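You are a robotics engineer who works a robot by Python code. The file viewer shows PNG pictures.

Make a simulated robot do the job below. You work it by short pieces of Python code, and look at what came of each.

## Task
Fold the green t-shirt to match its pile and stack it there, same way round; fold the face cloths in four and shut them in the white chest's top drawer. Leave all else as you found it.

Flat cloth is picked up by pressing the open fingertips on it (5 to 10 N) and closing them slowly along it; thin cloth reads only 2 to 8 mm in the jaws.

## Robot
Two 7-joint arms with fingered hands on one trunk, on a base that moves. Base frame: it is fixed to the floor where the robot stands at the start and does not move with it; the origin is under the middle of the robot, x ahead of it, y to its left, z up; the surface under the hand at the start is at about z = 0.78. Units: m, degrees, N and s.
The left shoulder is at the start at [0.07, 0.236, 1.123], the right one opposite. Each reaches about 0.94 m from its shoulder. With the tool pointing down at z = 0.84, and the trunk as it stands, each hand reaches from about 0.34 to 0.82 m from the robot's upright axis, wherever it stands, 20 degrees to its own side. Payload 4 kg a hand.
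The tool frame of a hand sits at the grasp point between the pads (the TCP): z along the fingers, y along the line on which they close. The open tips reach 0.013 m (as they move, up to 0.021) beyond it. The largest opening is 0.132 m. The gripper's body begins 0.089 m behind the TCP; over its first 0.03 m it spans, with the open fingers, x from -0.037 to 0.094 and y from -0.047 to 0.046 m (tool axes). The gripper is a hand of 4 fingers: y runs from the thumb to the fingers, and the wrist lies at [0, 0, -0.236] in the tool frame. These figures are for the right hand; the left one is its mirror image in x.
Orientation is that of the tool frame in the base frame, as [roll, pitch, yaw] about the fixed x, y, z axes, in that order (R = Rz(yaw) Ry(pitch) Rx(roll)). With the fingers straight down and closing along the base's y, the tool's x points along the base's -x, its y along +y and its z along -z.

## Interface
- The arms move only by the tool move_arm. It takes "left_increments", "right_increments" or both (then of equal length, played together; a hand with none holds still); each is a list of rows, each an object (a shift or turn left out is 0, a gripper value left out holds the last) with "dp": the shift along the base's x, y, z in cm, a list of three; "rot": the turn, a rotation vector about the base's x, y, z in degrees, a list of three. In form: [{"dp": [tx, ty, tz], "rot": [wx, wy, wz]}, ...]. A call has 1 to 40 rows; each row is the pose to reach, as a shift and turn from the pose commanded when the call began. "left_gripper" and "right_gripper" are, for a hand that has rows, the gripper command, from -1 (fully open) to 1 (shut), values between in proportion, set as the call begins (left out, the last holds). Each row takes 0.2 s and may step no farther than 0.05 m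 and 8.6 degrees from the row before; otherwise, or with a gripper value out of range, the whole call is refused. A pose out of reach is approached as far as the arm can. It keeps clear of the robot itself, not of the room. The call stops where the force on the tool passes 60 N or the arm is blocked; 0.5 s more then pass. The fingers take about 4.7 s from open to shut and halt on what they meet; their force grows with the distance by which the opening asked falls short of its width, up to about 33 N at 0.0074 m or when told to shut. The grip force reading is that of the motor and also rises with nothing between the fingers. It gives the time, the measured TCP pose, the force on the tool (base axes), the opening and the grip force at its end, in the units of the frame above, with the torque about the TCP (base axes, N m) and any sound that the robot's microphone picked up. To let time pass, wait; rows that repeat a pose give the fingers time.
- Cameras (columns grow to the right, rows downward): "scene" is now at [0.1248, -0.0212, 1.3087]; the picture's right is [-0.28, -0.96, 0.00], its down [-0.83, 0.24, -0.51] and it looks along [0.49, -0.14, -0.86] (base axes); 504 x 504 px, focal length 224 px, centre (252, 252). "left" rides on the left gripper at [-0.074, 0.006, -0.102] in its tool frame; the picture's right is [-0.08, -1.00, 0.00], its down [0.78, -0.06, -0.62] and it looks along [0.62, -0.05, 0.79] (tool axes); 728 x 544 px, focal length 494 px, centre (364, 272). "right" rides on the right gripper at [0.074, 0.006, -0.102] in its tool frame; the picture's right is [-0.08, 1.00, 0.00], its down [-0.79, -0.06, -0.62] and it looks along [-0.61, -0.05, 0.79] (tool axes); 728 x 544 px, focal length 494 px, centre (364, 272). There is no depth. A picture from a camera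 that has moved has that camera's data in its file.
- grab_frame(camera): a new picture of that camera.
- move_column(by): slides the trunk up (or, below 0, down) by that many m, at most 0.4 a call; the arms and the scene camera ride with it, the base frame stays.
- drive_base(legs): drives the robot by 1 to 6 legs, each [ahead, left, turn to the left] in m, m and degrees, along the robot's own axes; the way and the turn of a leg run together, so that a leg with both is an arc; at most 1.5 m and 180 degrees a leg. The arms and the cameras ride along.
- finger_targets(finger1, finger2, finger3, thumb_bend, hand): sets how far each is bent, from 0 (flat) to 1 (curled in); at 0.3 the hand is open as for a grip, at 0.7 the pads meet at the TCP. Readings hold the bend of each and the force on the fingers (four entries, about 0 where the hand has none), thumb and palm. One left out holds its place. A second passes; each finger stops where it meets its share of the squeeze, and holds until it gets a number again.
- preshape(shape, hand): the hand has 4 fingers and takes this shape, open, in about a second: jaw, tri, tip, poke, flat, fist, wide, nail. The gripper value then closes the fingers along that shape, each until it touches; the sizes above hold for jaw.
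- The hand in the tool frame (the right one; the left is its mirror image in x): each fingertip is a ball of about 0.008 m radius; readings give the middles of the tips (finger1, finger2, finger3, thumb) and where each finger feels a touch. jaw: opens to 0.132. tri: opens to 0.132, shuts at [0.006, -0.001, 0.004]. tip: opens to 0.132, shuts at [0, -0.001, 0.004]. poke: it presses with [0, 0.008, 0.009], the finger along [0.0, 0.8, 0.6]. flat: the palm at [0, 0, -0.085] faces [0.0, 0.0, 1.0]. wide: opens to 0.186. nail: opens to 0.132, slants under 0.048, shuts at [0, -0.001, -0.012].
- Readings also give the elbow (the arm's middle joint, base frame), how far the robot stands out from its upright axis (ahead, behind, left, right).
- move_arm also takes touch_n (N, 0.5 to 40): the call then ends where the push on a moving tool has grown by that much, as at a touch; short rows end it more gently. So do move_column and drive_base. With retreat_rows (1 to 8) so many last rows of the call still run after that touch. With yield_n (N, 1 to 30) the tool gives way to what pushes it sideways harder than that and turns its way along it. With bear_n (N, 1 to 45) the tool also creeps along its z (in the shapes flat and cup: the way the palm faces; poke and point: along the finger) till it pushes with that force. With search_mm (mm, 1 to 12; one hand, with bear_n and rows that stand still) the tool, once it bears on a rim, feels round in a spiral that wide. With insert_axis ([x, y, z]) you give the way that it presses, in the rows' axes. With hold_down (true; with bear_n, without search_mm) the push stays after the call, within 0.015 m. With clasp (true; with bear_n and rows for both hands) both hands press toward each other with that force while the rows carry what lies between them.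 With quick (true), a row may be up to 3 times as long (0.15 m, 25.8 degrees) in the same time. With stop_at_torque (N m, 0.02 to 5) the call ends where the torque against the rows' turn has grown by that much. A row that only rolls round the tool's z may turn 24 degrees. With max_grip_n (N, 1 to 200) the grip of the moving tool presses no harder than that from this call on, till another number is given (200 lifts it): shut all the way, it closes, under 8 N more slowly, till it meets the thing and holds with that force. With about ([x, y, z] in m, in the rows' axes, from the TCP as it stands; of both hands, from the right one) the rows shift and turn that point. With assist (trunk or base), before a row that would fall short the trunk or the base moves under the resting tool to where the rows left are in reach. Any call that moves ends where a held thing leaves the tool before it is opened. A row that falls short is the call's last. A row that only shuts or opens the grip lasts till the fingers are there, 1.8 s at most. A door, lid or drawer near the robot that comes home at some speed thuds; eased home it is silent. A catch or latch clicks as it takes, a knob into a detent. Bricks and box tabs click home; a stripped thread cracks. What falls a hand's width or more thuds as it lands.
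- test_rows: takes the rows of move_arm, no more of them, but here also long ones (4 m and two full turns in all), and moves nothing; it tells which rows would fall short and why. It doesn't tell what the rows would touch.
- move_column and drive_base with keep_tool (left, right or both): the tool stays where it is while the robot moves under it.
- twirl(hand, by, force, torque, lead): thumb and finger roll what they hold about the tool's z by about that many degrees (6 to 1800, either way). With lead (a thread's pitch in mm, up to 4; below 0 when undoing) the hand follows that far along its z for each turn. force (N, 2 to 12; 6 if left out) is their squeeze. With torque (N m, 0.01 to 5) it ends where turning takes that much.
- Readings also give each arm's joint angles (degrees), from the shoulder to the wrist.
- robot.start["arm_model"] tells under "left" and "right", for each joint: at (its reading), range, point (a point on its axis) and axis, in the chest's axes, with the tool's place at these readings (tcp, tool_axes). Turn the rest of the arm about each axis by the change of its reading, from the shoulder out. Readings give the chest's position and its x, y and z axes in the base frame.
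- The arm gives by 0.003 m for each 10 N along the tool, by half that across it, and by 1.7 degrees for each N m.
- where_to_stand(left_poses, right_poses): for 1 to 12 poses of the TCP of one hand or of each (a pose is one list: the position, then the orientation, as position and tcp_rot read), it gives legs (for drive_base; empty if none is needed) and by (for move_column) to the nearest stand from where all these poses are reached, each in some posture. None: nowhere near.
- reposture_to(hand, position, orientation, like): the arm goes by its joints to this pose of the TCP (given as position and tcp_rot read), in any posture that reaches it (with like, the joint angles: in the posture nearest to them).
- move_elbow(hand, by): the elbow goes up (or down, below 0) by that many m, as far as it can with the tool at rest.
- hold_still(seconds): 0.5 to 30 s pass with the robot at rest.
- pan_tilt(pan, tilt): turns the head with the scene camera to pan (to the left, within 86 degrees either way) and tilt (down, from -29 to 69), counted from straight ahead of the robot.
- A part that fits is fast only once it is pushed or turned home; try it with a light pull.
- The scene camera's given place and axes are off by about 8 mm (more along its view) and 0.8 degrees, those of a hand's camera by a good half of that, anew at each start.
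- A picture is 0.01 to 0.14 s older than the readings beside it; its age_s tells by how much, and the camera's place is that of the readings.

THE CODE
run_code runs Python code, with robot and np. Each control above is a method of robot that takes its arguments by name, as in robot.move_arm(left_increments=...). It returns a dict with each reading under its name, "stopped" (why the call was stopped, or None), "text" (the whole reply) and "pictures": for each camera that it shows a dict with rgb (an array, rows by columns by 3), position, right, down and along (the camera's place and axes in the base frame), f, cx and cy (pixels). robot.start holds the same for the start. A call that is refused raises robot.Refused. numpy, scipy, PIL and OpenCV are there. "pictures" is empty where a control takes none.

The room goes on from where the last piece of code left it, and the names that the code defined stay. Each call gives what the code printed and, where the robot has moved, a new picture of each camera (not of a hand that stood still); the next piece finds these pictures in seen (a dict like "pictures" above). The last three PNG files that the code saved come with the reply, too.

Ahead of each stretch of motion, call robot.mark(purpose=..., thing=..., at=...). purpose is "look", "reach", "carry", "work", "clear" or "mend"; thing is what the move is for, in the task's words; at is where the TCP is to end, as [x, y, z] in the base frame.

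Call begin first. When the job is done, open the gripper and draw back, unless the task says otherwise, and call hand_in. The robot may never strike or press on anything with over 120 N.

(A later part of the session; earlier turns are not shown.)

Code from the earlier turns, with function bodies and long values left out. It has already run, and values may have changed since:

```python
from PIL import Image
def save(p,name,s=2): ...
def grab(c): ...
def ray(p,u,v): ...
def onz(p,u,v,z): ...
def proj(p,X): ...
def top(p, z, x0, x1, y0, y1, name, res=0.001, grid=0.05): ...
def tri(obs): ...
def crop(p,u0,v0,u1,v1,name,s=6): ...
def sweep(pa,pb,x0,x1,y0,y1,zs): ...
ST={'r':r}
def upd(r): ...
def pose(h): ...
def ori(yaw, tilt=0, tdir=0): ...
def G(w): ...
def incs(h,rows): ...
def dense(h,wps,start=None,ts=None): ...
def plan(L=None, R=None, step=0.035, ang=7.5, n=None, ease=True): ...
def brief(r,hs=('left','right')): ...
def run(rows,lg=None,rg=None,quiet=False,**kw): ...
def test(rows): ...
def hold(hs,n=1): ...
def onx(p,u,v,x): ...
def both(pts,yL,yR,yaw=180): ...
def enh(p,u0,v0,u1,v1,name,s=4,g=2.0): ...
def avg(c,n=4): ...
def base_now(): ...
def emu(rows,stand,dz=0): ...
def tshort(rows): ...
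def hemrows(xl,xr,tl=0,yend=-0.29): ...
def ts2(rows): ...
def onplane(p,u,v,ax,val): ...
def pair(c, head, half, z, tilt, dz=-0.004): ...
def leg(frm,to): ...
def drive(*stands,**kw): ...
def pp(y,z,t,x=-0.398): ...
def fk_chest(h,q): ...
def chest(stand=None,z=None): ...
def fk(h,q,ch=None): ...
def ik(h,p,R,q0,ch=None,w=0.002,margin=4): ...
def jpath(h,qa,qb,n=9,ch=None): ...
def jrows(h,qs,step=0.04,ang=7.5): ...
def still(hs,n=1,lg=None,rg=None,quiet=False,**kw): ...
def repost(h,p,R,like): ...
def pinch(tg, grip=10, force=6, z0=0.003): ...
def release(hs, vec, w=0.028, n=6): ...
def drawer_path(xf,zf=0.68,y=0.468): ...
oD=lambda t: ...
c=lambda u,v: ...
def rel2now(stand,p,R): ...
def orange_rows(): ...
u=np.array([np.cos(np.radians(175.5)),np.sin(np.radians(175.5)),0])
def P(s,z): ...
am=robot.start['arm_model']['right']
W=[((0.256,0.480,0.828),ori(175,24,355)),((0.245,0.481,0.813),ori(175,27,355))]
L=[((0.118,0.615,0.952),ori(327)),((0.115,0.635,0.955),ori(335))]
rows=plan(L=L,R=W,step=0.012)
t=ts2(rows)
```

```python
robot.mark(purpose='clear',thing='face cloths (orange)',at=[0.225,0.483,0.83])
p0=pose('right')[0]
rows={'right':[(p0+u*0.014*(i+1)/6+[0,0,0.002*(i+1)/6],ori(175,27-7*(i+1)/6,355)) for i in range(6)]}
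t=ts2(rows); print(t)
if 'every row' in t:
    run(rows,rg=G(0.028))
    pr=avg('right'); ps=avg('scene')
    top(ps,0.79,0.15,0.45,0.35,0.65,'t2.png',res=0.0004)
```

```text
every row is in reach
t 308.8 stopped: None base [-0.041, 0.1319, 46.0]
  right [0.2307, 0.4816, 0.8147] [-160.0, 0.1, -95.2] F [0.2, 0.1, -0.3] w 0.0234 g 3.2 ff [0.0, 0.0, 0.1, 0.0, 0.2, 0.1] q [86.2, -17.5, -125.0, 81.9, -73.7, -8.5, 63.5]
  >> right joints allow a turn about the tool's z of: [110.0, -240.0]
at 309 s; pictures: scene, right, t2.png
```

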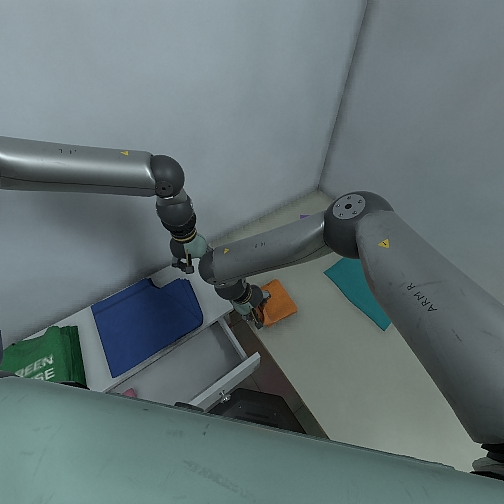

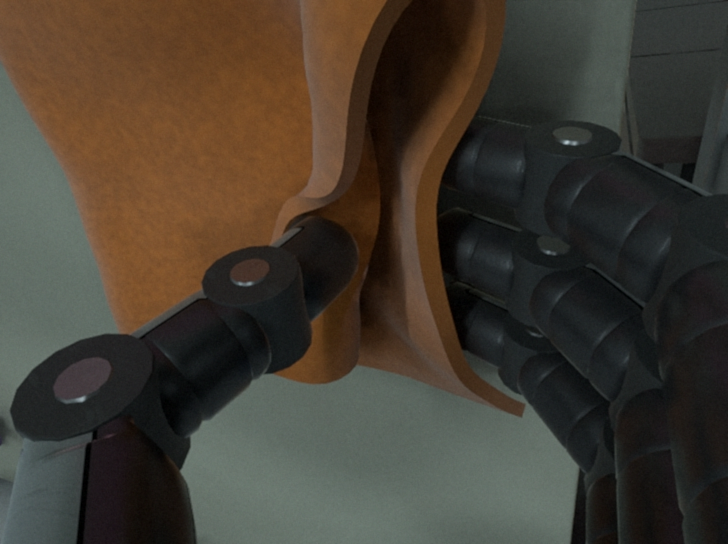

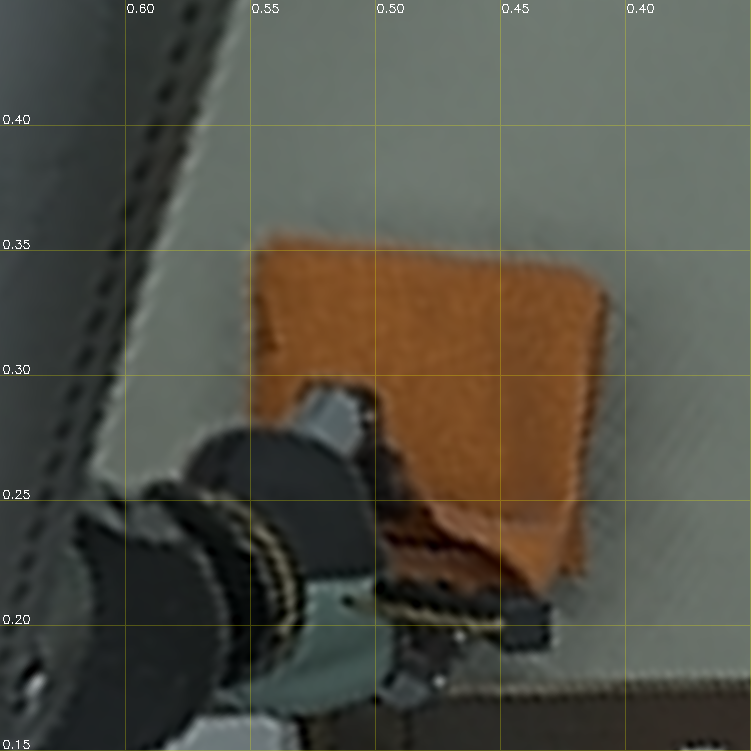

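```python
p0=pose('right')[0]
rows={'right':[(p0+u*0.024*(i+1)/5+[0,0,0.001*(i+1)/5],ori(175,20-6*(i+1)/5,355)) for i in range(5)]}
t=ts2(rows); print(t)
if 'every row' in t:
    run(rows)
    pr=avg('right'); ps=avg('scene')
    top(ps,0.79,0.15,0.45,0.35,0.65,'t2.png',res=0.0004)
```

```text
every row is in reach
t 310.7 stopped: None base [-0.041, 0.1319, 46.0]
  right [0.207, 0.4841, 0.8157] [-166.1, 0.0, -95.1] F [0.0, 0.0, 0.2] w 0.0224 g 0.0 ff [0.1, 0.1, 0.0, 0.1, 0.0, 0.0] q [86.1, -15.2, -122.2, 83.7, -70.9, -7.4, 62.1]
  >> right joints allow a turn about the tool's z of: [110.0, -240.0]
at 311 s; pictures: scene, right, t2.png
```

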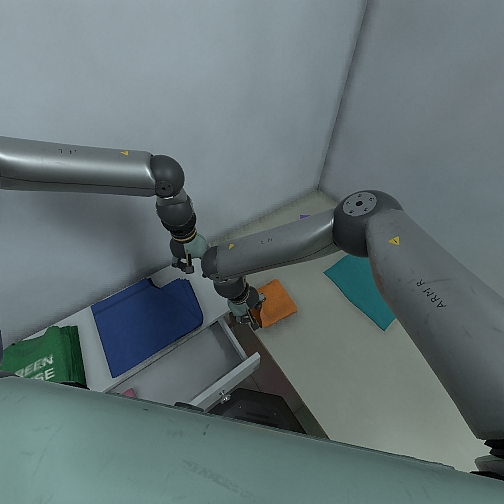

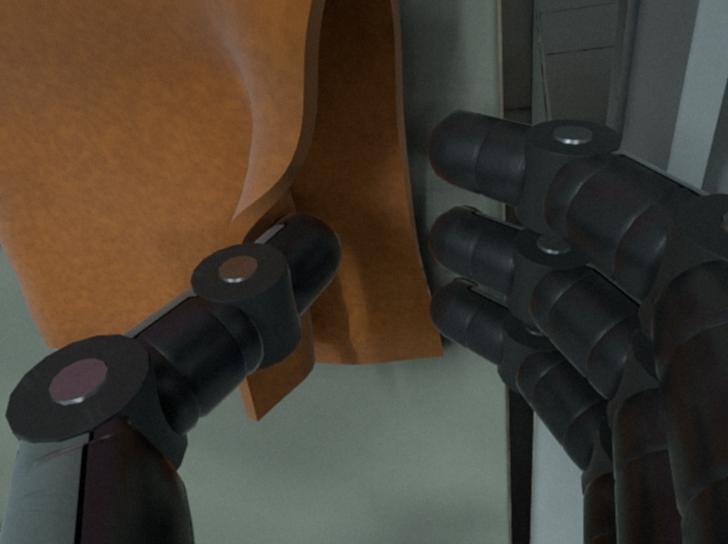

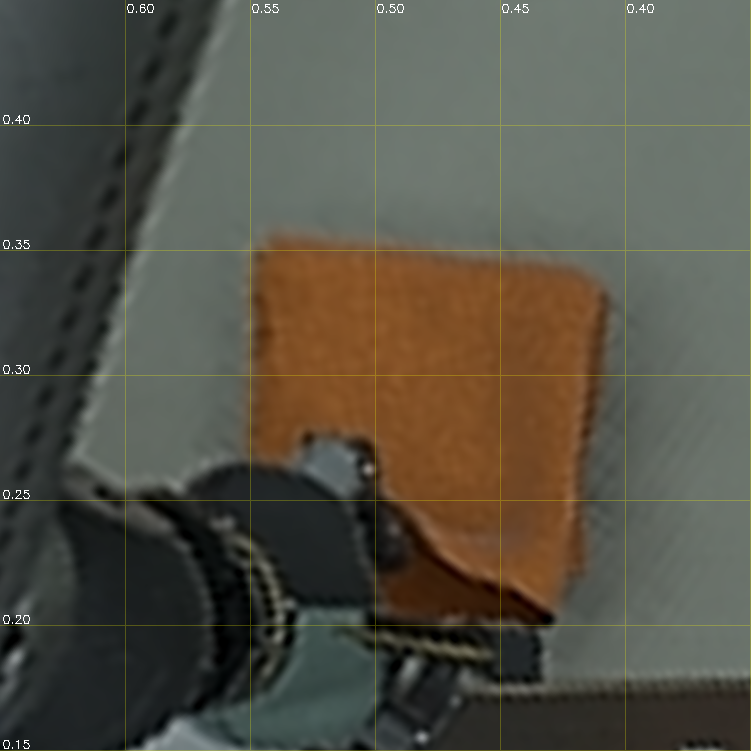

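```python
for uv in [(400,10),(410,200),(441,355)]: print(uv,onz(pr,*uv,0.788).round(4))
p0=pose('right')[0]
rows={'right':[(p0+u*0.02*(i+1)/4+[0,0,0.003*(i+1)/4],ori(175,14-5*(i+1)/4,355)) for i in range(4)]}
t=ts2(rows); print(t)
if 'every row' in t:
    run(rows)
    pr=avg('right'); ps=avg('scene')
    top(ps,0.79,0.15,0.45,0.35,0.65,'t2.png',res=0.0004)
```

```text
(400, 10) [0.1949 0.4337 0.788 ]
(410, 200) [0.1981 0.4834 0.788 ]
(441, 355) [0.1938 0.5484 0.788 ]
every row is in reach
t 312.1 stopped: None base [-0.041, 0.1319, 46.0]
  right [0.1861, 0.4852, 0.8193] [-170.7, -0.2, -94.7] F [0.0, 0.1, -0.1] w 0.0281 g 0.1 ff [0.1, 0.0, 0.1, 0.0, 0.1, 0.0] q [85.9, -13.5, -119.9, 85.2, -69.0, -6.3, 60.9]
  >> right joints allow a turn about the tool's z of: [120.0, -240.0]
at 312 s; pictures: scene, right, t2.png
```

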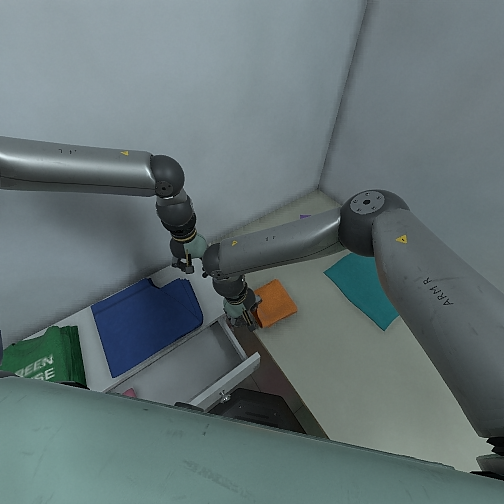

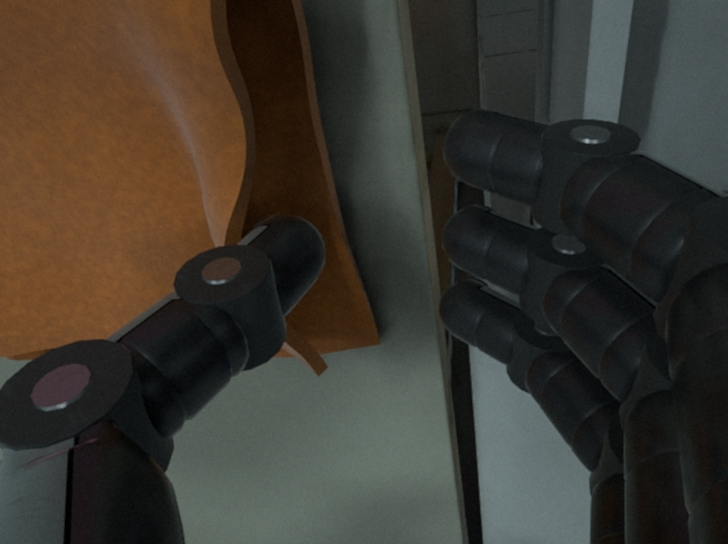

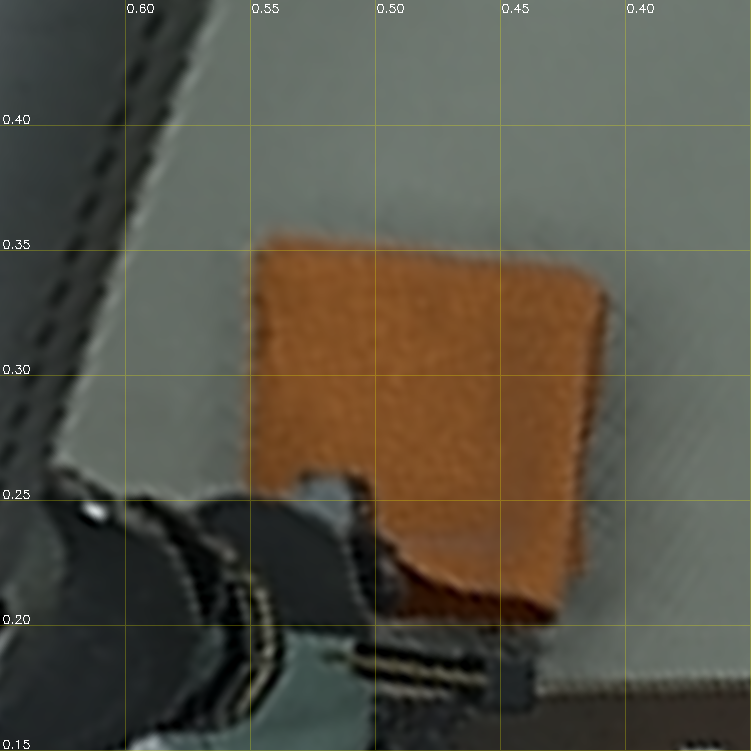

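```python
enh(pr,100,80,420,400,'r.png',3,2.2)
enh(ps,225,265,315,345,'s.png',10,1.5)
```

```text
at 312 s; pictures: r.png, s.png
```

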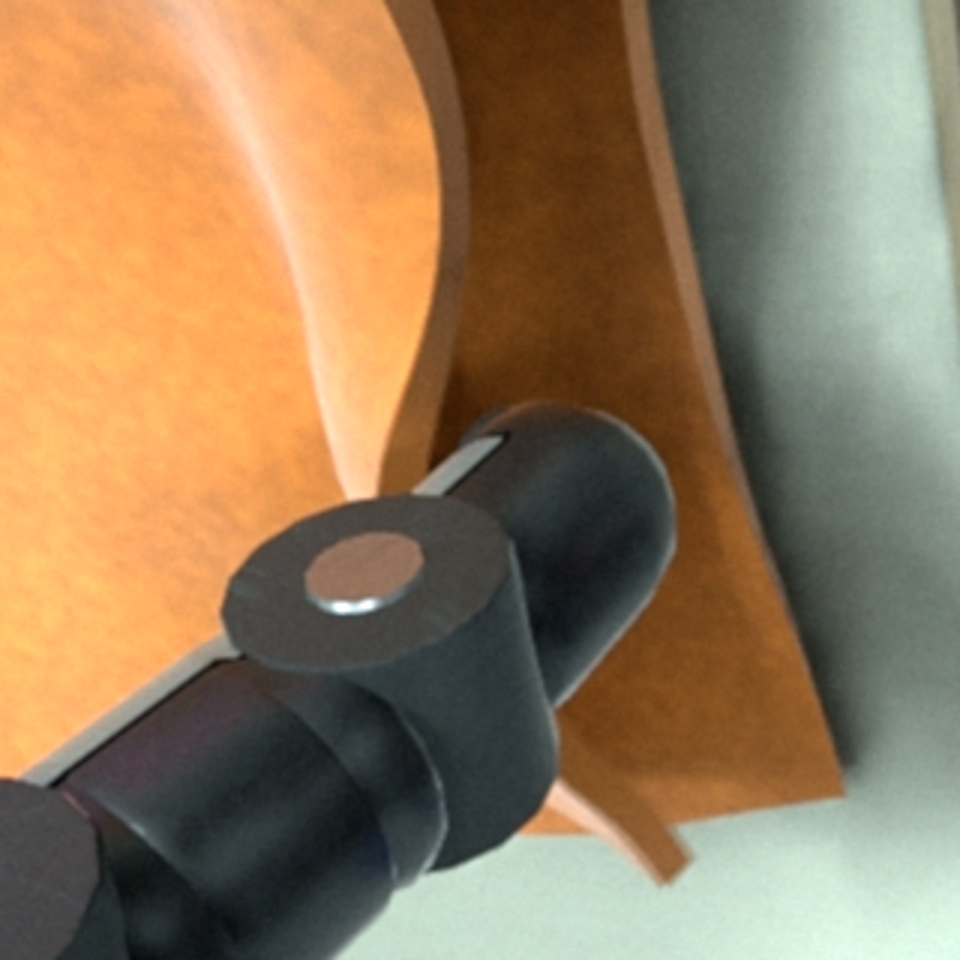

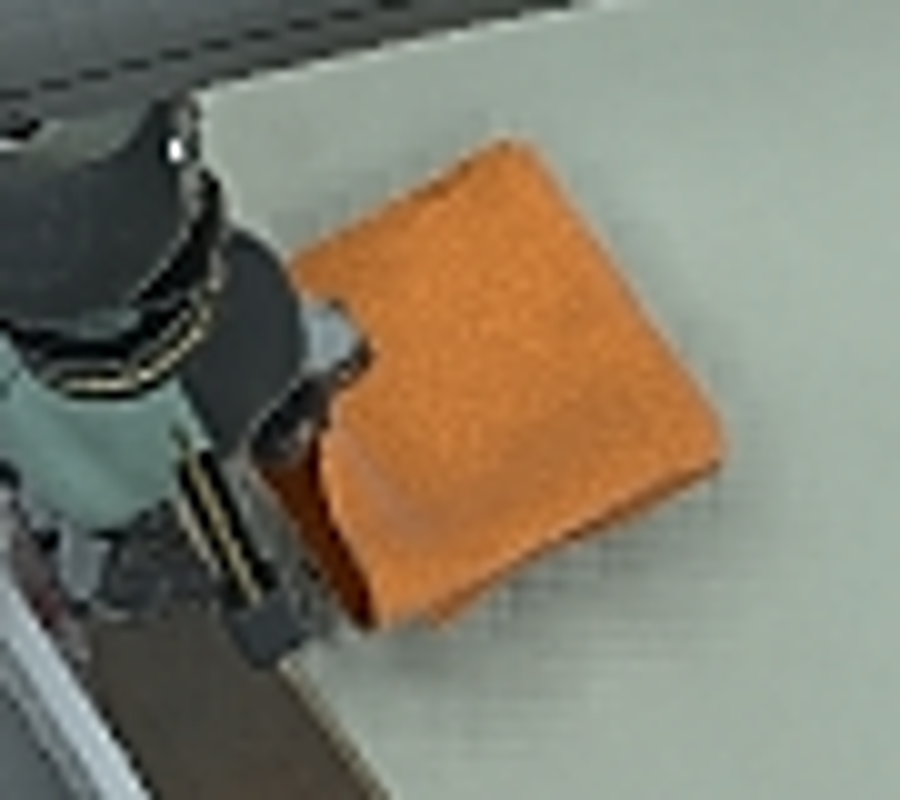

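```python
robot.mark(purpose='clear',thing='face cloths (orange)',at=[0.42,0.26,0.95])
pl0,Rl0=pose('left')
R=[((0.166,0.487,0.824),ori(175,5,355)),((0.162,0.48,0.87),ori(176)),((0.24,0.40,0.93),ori(190)),((0.34,0.31,0.95),ori(210)),((0.42,0.26,0.95),ori(226))]
L=[(pl0,Rl0),(pl0,Rl0),((0.125,0.625,0.95),ori(338)),((0.18,0.55,0.91),ori(348)),((0.212,0.486,0.868),ori(355))]
rows=plan(L=L,R=R,step=0.03); t=ts2(rows); print(t)
if 'every row' in t:
    run(rows,lg=G(0.024))
    pl=avg('left'); ps=avg('scene')
    top(pl,0.792,0.14,0.38,0.40,0.60,'t.png',res=0.0003,grid=0.02)
    top(ps,0.79,0.15,0.45,0.35,0.65,'t2.png',res=0.0004)
```

```text
every row is in reach
t 316.5 stopped: None base [-0.041, 0.1319, 46.0]
  left [0.2134, 0.4853, 0.8674] [-179.7, 0.1, 85.4] F [0.2, 0.3, -0.4] w 0.0238 g 0.0 ff [0.0, 0.0, 0.0, 0.0, 0.1, 0.0] q [88.9, 18.5, -112.7, 106.8, -68.2, -7.4, 126.2]
  right [0.4214, 0.2599, 0.9496] [179.5, 0.3, -44.5] F [-0.1, 0.0, -0.5] w 0.0281 g 0.0 ff [0.1, 0.0, 0.0, 0.0, 0.0, 0.0] q [110.1, 49.9, -125.0, 126.3, -66.8, -0.3, -17.0]
  >> left joints allow a turn about the tool's z of: [310.0, -50.0]
  >> right joints allow a turn about the tool's z of: [190.0, -150.0]
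at 317 s; pictures: scene, right, left, t.png, t2.png
```

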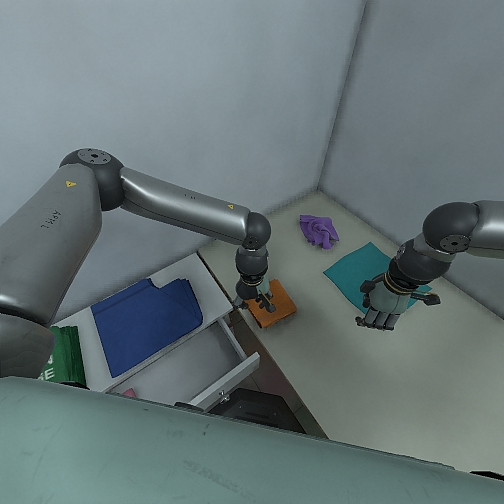

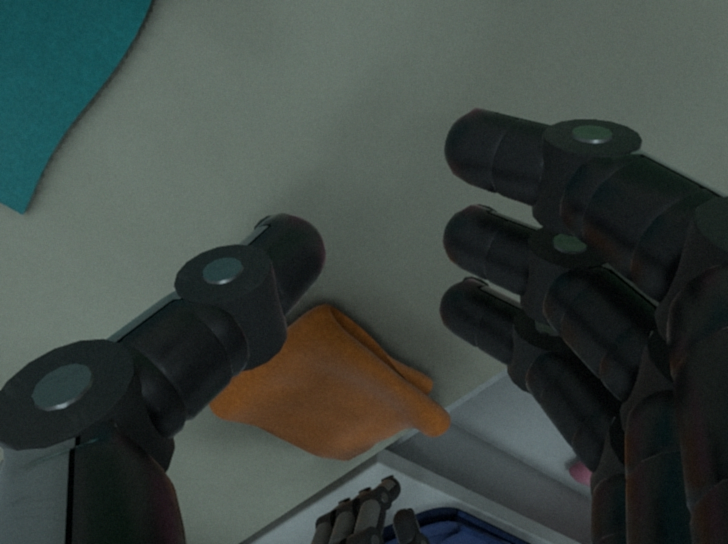

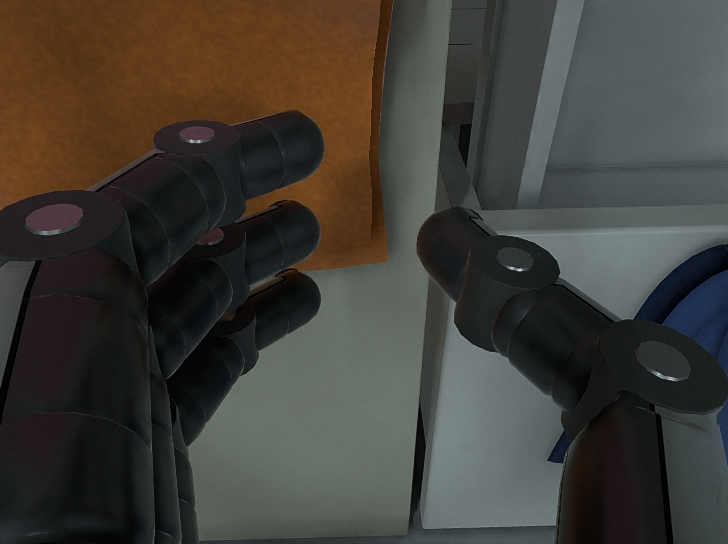

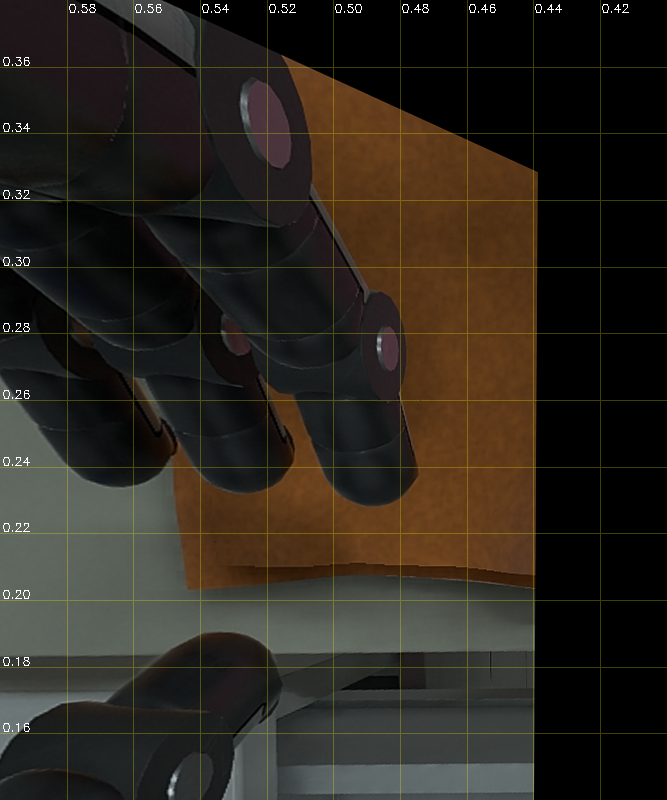

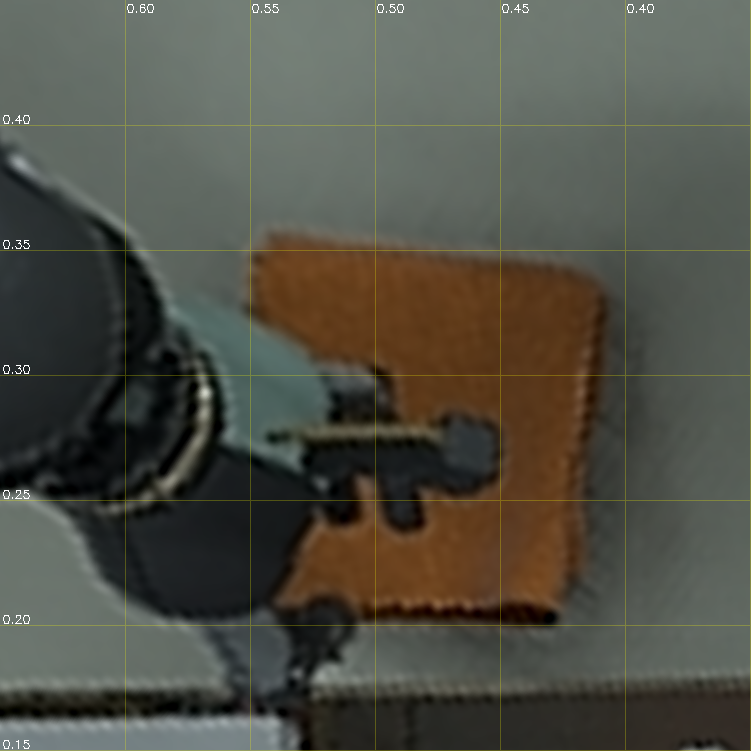

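```python
robot.mark(purpose='mend',thing='face cloths (orange)',at=[0.25,0.48,0.803])
o=ori(359,12,359)
rows=plan(L=[((0.2195,0.483,0.83),o),((0.2195,0.483,0.805),o)],step=0.022); t=ts2(rows); print(t)
if 'every row' in t:
    run(rows,quiet=True)
    r=still(('left',),5,bear_n=5)
    print(r['left_fingertips'])
    pl=avg('left'); Image.fromarray(pl['rgb']).save('l.png')
```

```text
every row is in reach
t 319.3 stopped: None base [-0.041, 0.1319, 46.0]
  left [0.2195, 0.4833, 0.8053] [167.7, -0.2, 89.0] F [-0.4, 0.4, 3.6] w 0.0238 g 0.0 ff [0.1, 0.0, 0.0, 0.0, 0.0, 0.1] q [80.3, 25.0, -116.7, 108.6, -52.0, -24.7, 120.2]
  >> left joints allow a turn about the tool's z of: [300.0, -60.0]
[[-0.0228, 0.02, 0.0048], [-0.0003, 0.0195, 0.0052], [0.0234, 0.0203, 0.005], [0.0, -0.0219, 0.0042]]
at 319 s; pictures: scene, left, l.png
```

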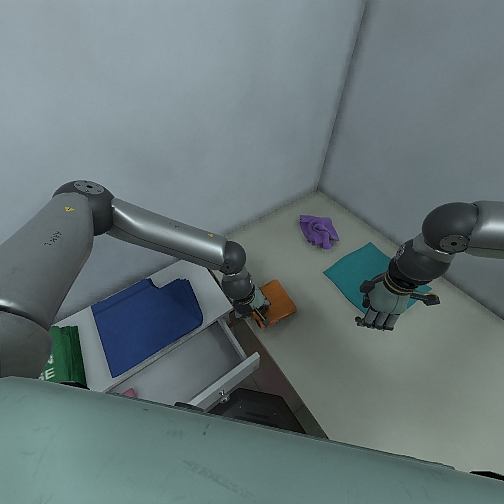

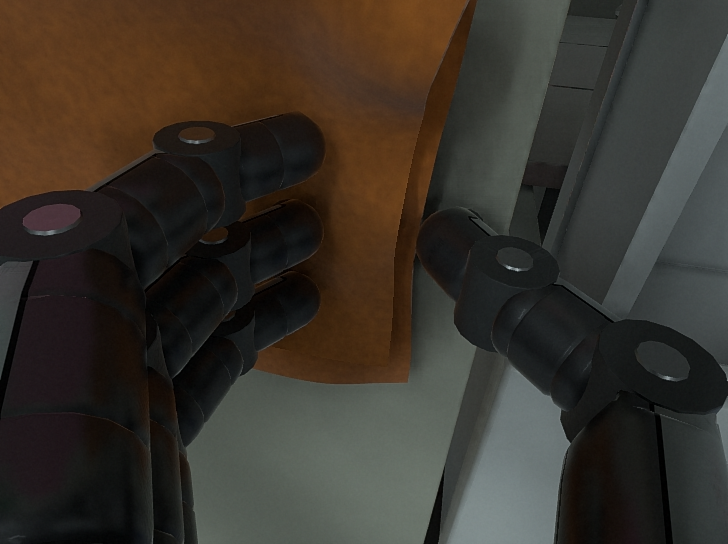

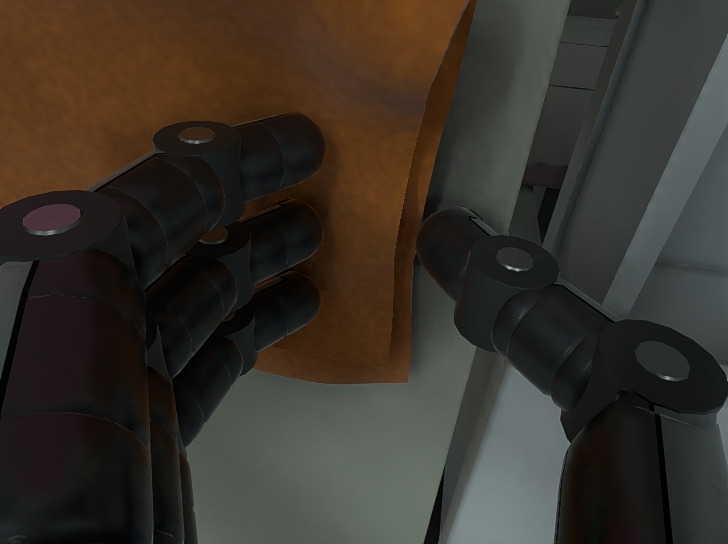

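```python
o=ori(359,18,359)
run({'left':[((0.219,0.483,0.8035),ori(359,15,359)),((0.2185,0.483,0.8022),o)]},quiet=True)
r=still(('left',),3,bear_n=5)
r=still(('left',),1,lg=1,bear_n=5,max_grip_n=9)
print(r['left_fingertips'])
pl=avg('left'); enh(pl,200,60,560,420,'l.png',3,1.9)
pr=avg('right'); enh(pr,180,260,500,500,'r.png',3,1.9)
```

```text
t 320.9 stopped: None base [-0.041, 0.1319, 46.0]
  left [0.2179, 0.4834, 0.8038] [162.4, -0.1, 89.2] F [0.0, 1.2, 5.7] w 0.0238 g 0.1 ff [0.0, 0.0, 0.0, 0.1, 2.8, 0.1] q [78.8, 29.3, -117.6, 111.9, -45.0, -29.8, 115.4]
  >> left joints allow a turn about the tool's z of: [300.0, -70.0]
t 323.0 stopped: None base [-0.041, 0.1319, 46.0]
  left [0.2179, 0.4833, 0.8034] [162.2, -0.1, 89.2] F [0.6, 0.7, 4.3] w 0.0 g 9.3 ff [0.0, 0.1, 0.0, 0.0, 0.1, 0.0] q [78.7, 29.4, -117.7, 111.9, -44.7, -30.0, 115.1]
  >> left joints allow a turn about the tool's z of: [300.0, -70.0]
[[-0.0229, 0.0107, 0.005], [-0.0002, 0.0102, 0.0058], [0.0233, 0.0021, 0.0043], [0.0006, -0.0087, 0.0031]]
at 323 s; pictures: scene, left, l.png, r.png
```

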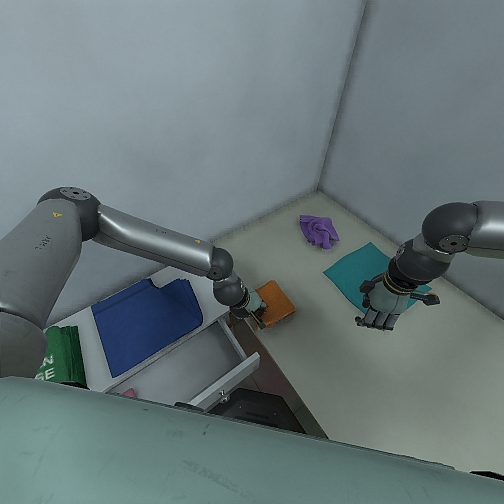

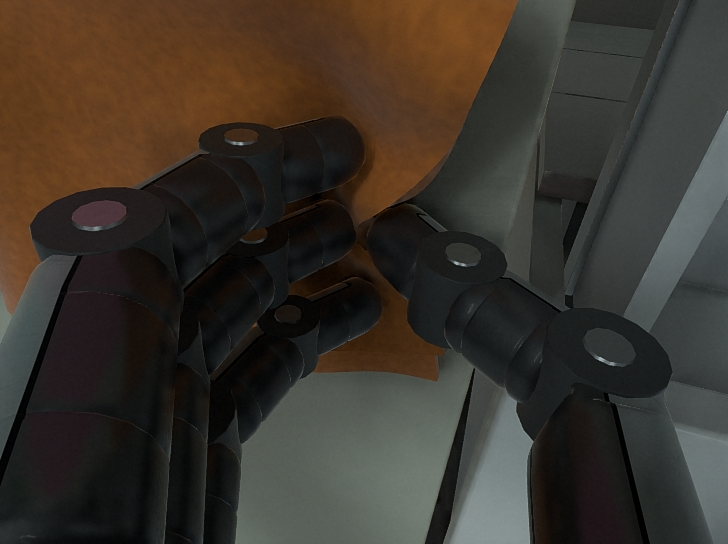

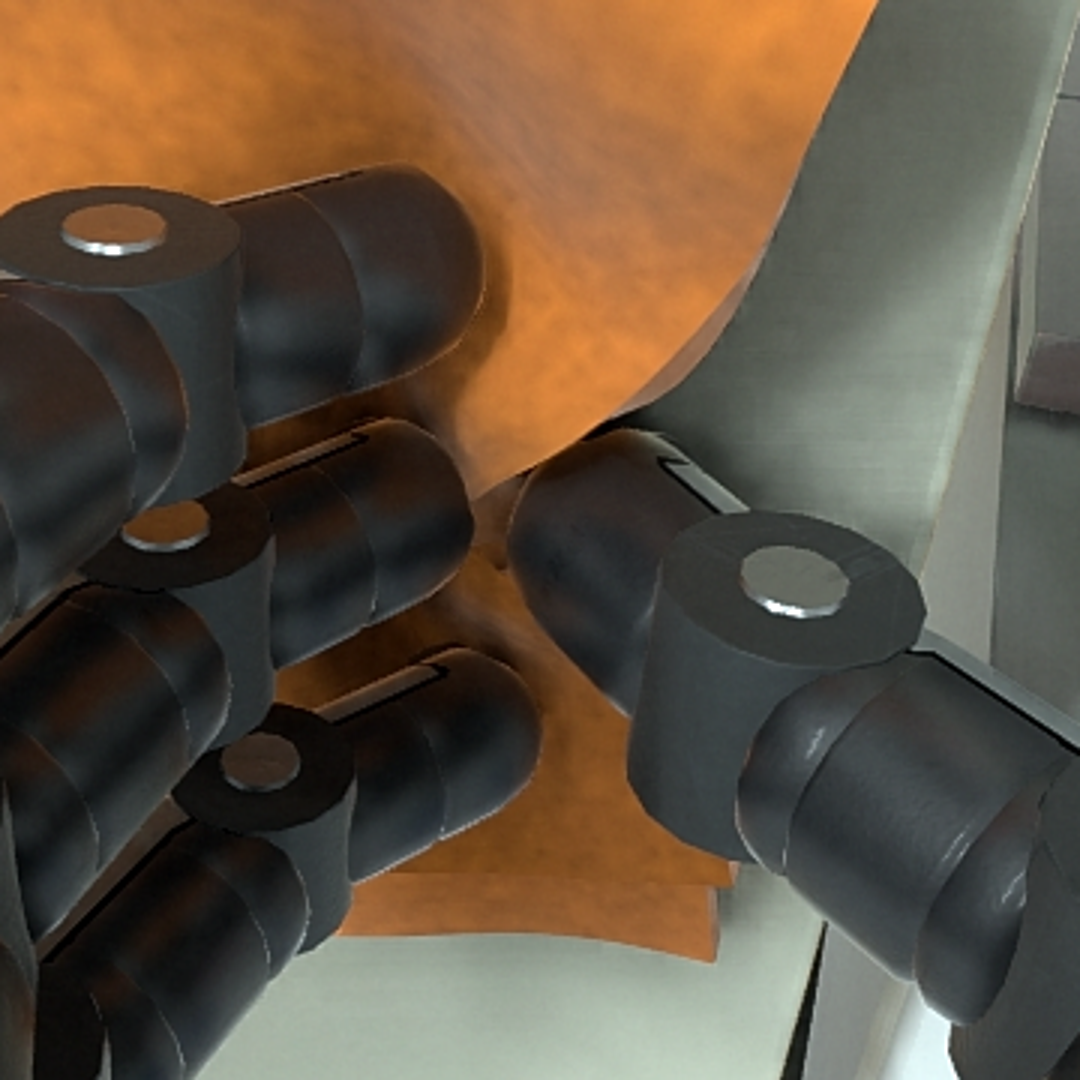

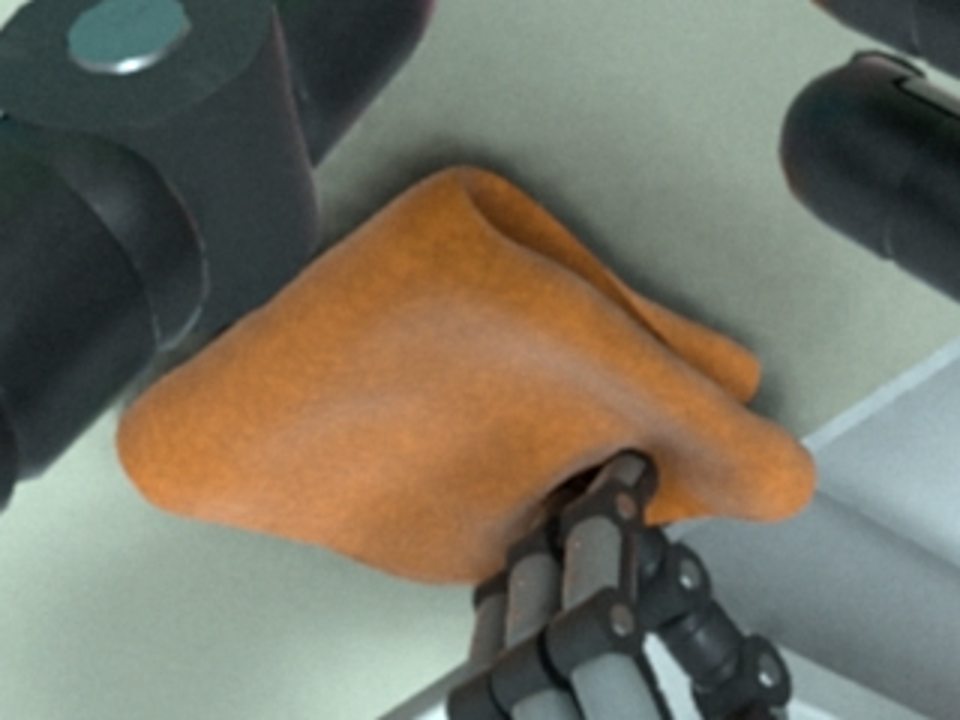

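```python
rows=plan(L=[((0.221,0.483,0.82),ori(359,16,359)),((0.232,0.482,0.838),ori(359,12,359))],step=0.012); t=ts2(rows); print(t)
if 'every row' in t:
    r=run(rows); print(r['left_fingertips'])
pl=avg('left'); enh(pl,200,60,560,420,'l.png',3,1.9)
pr=avg('right'); enh(pr,180,260,500,500,'r.png',3,1.9)
```

```text
every row is in reach
t 324.5 stopped: None base [-0.041, 0.1319, 46.0]
  left [0.2318, 0.4819, 0.8363] [168.2, 0.1, 88.7] F [0.1, 0.4, -0.6] w 0.0 g 9.1 ff [0.0, 0.0, 0.1, 0.1, 0.0, 0.0] q [83.1, 24.2, -113.6, 109.9, -56.7, -21.6, 123.2]
  >> left joints allow a turn about the tool's z of: [310.0, -50.0]
[[-0.023, 0.008, 0.0041], [-0.0006, 0.0114, 0.0069], [0.0232, -0.0006, 0.0041], [-0.0002, -0.0081, 0.0026]]
at 324 s; pictures: scene, left, l.png, r.png
```

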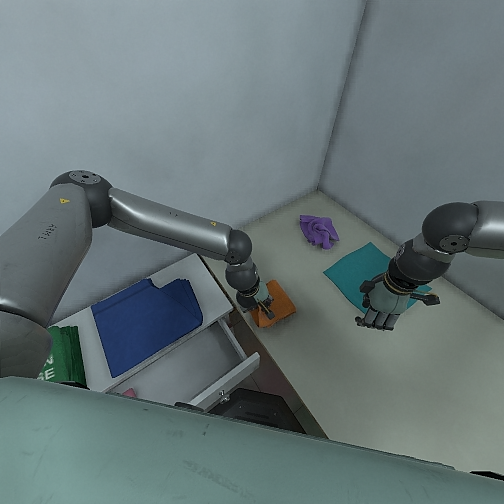

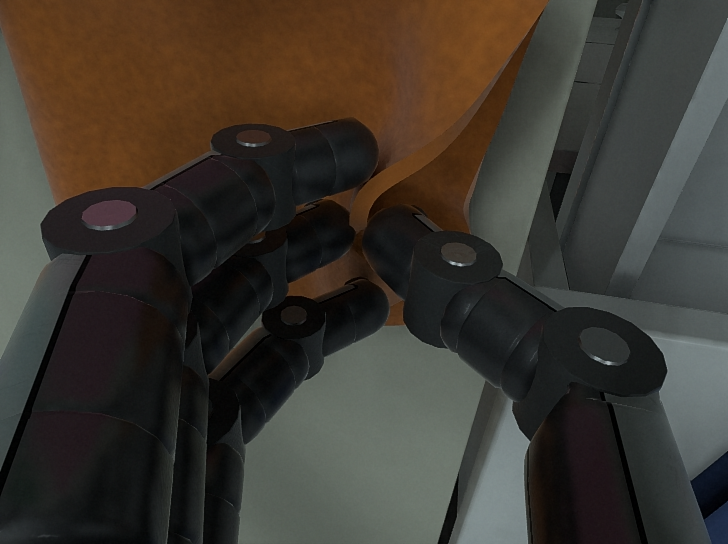

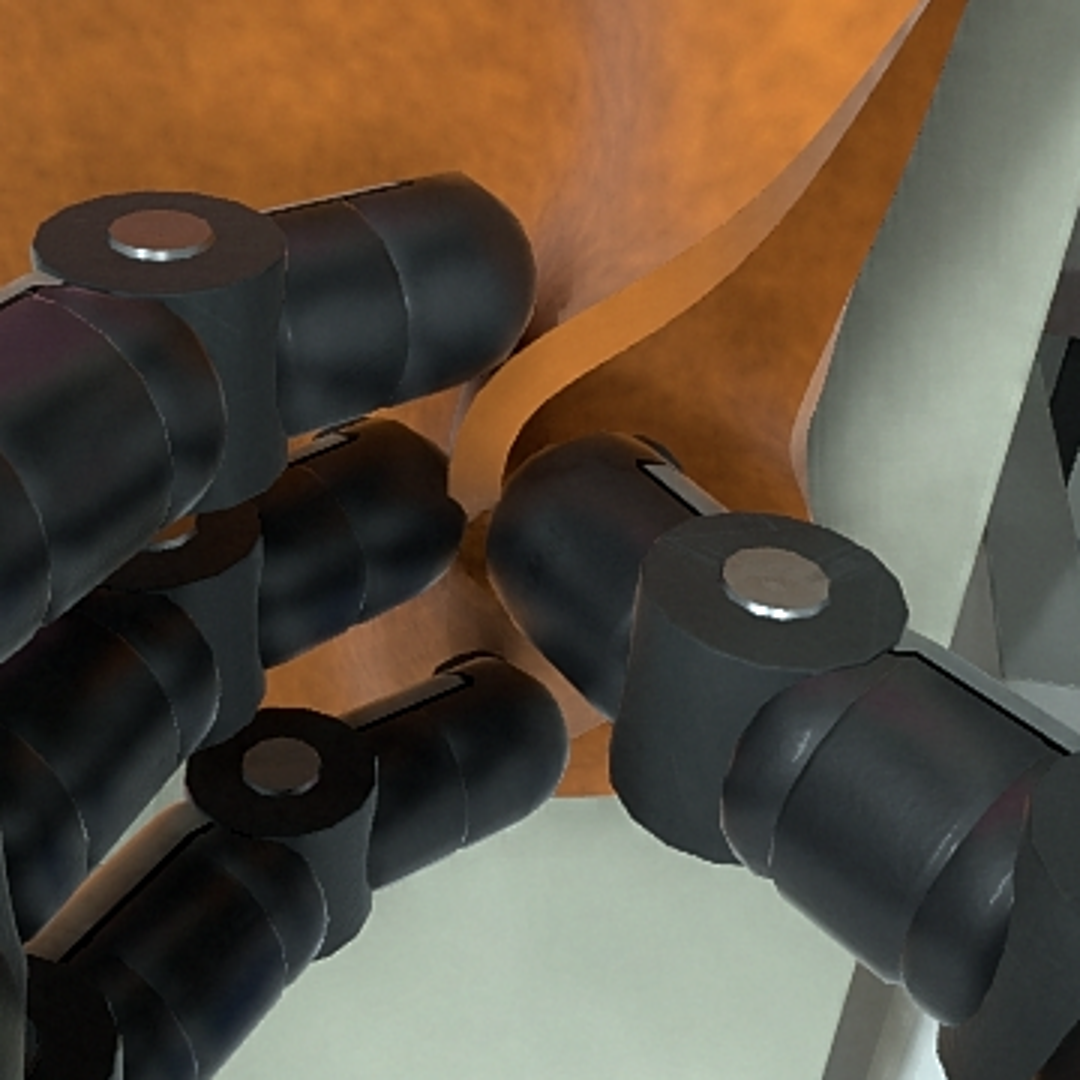

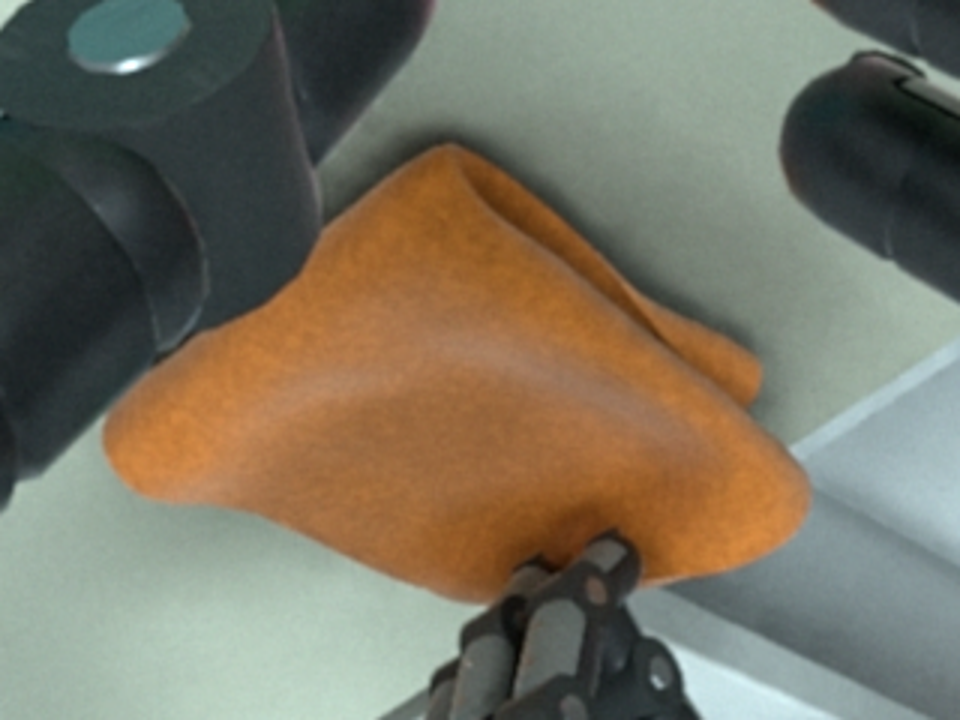

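```python
rows=plan(L=[((0.248,0.481,0.858),ori(359,10,359)),((0.275,0.479,0.875),ori(359,8,359))],step=0.014); t=ts2(rows); print(t)
if 'every row' in t:
    r=run(rows); print(r['left_fingertips'])
pl=avg('left'); top(pl,0.792,0.14,0.38,0.40,0.60,'t.png',res=0.0003,grid=0.02)
pr=avg('right'); enh(pr,180,260,500,540,'r.png',3,1.9)
ps=avg('scene'); top(ps,0.79,0.15,0.45,0.35,0.65,'t2.png',res=0.0004)
```

```text
every row is in reach
t 326.1 stopped: None base [-0.041, 0.1319, 46.0]
  left [0.2761, 0.4785, 0.8751] [171.7, -0.1, 89.1] F [0.1, 0.6, -0.6] w 0.0 g 8.5 ff [0.0, 0.1, 0.0, 0.1, 0.0, 0.0] q [87.7, 16.5, -109.8, 102.9, -63.9, -12.0, 127.4]
  >> left joints allow a turn about the tool's z of: [310.0, -50.0]
[[-0.023, 0.008, 0.0041], [0.0003, 0.0106, 0.0058], [0.0232, -0.0006, 0.0041], [-0.0002, -0.0081, 0.0026]]
at 326 s; pictures: scene, left, t.png, r.png, t2.png
```

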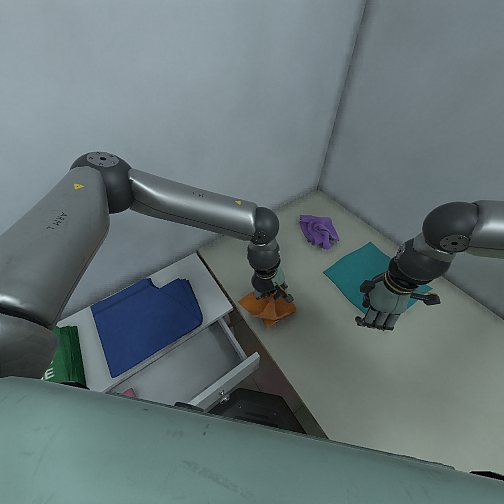

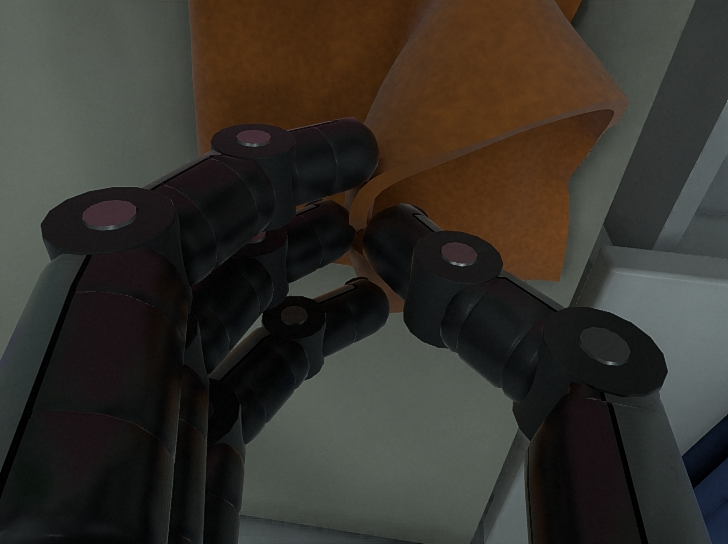

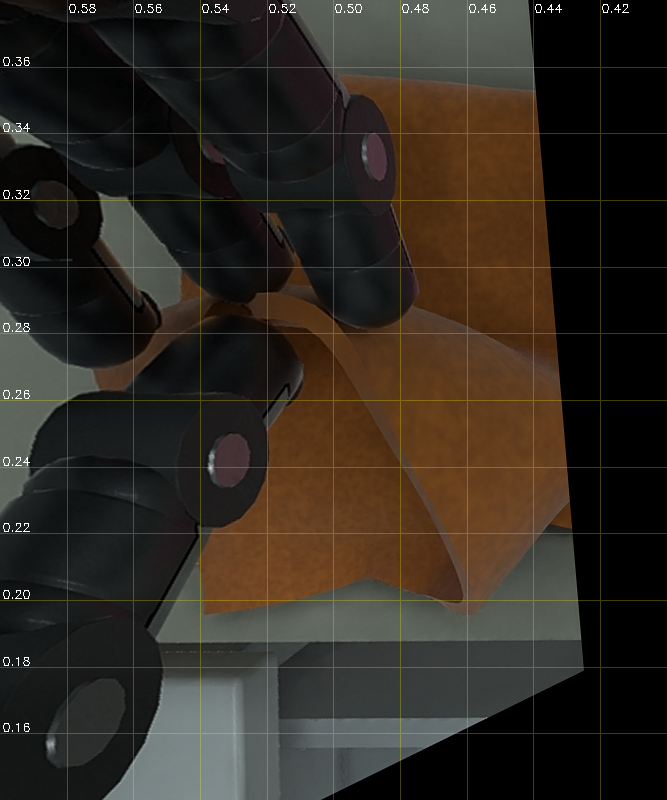

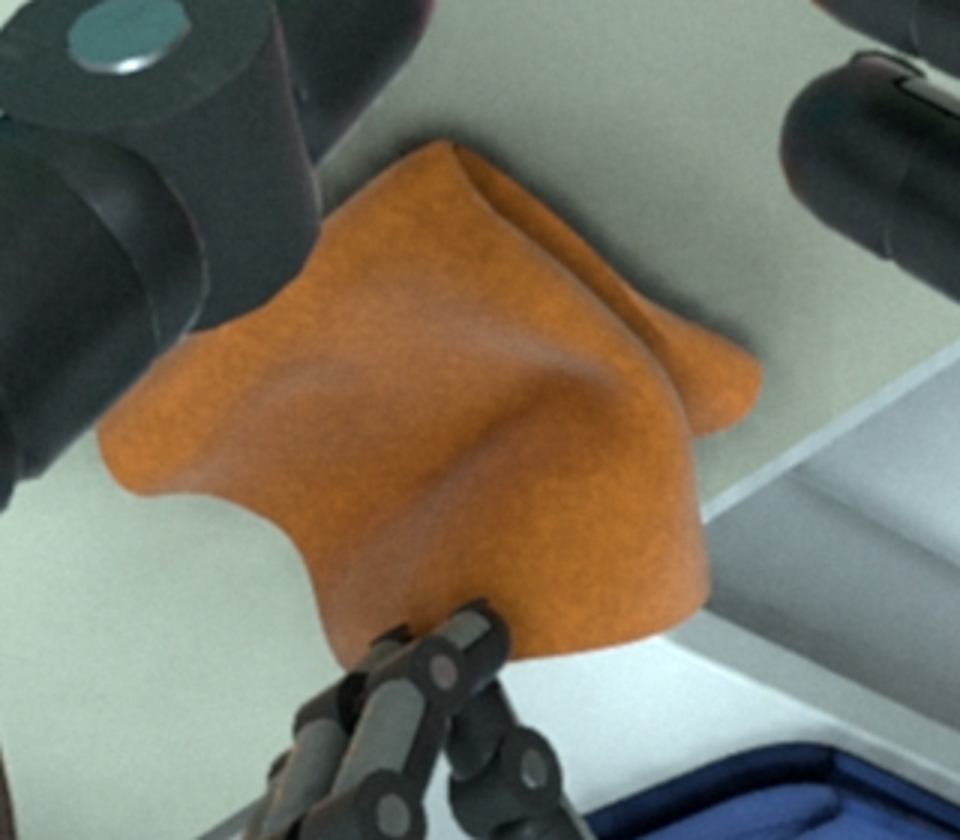

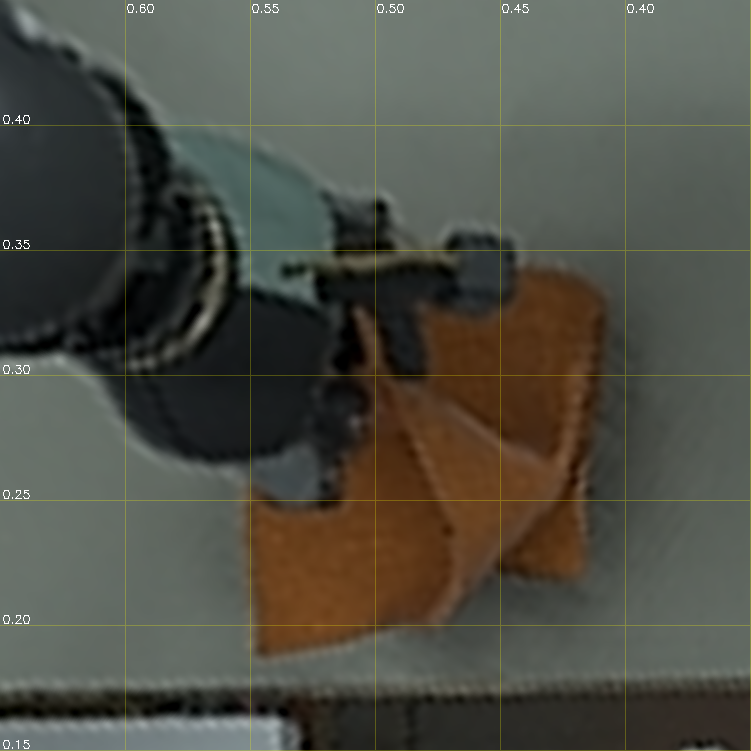

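```python
rows=plan(L=[((0.248,0.481,0.858),ori(359,10,359)),((0.228,0.482,0.836),ori(359,12,359)),((0.217,0.483,0.814),ori(359,14,359))],step=0.016); t=ts2(rows); print(t)
if 'every row' in t:
    r=run(rows,quiet=True)
    p0=pose('left')[0]
    rows={'left':[(p0+np.array([0.005,0.012,0.006])*(i+1)/8,ori(359,14,359)) for i in range(8)]}
    r=run(rows,lg=G(0.04)); print(r['left_fingertips'])
pl=avg('left'); top(pl,0.792,0.14,0.30,0.42,0.60,'t.png',res=0.00025,grid=0.02)
pr=avg('right'); enh(pr,180,260,500,540,'r.png',3,1.9)
ps=avg('scene'); top(ps,0.79,0.15,0.45,0.35,0.65,'t2.png',res=0.0004)
```

```text
every row is in reach
t 329.9 stopped: None base [-0.041, 0.1319, 46.0]
  left [0.2212, 0.4955, 0.8198] [165.9, 0.1, 88.7] F [0.2, 0.4, -0.7] w 0.0389 g 0.2 ff [0.0, 0.0, 0.1, 0.0, 0.0, 0.0] q [81.4, 28.2, -115.6, 110.4, -51.1, -24.4, 117.7]
  >> left joints allow a turn about the tool's z of: [300.0, -60.0]
[[-0.0229, 0.0274, 0.0063], [-0.0006, 0.0283, 0.005], [0.0225, 0.0283, 0.0053], [-0.0003, -0.0304, 0.0036]]
at 330 s; pictures: scene, left, t.png, r.png, t2.png
```

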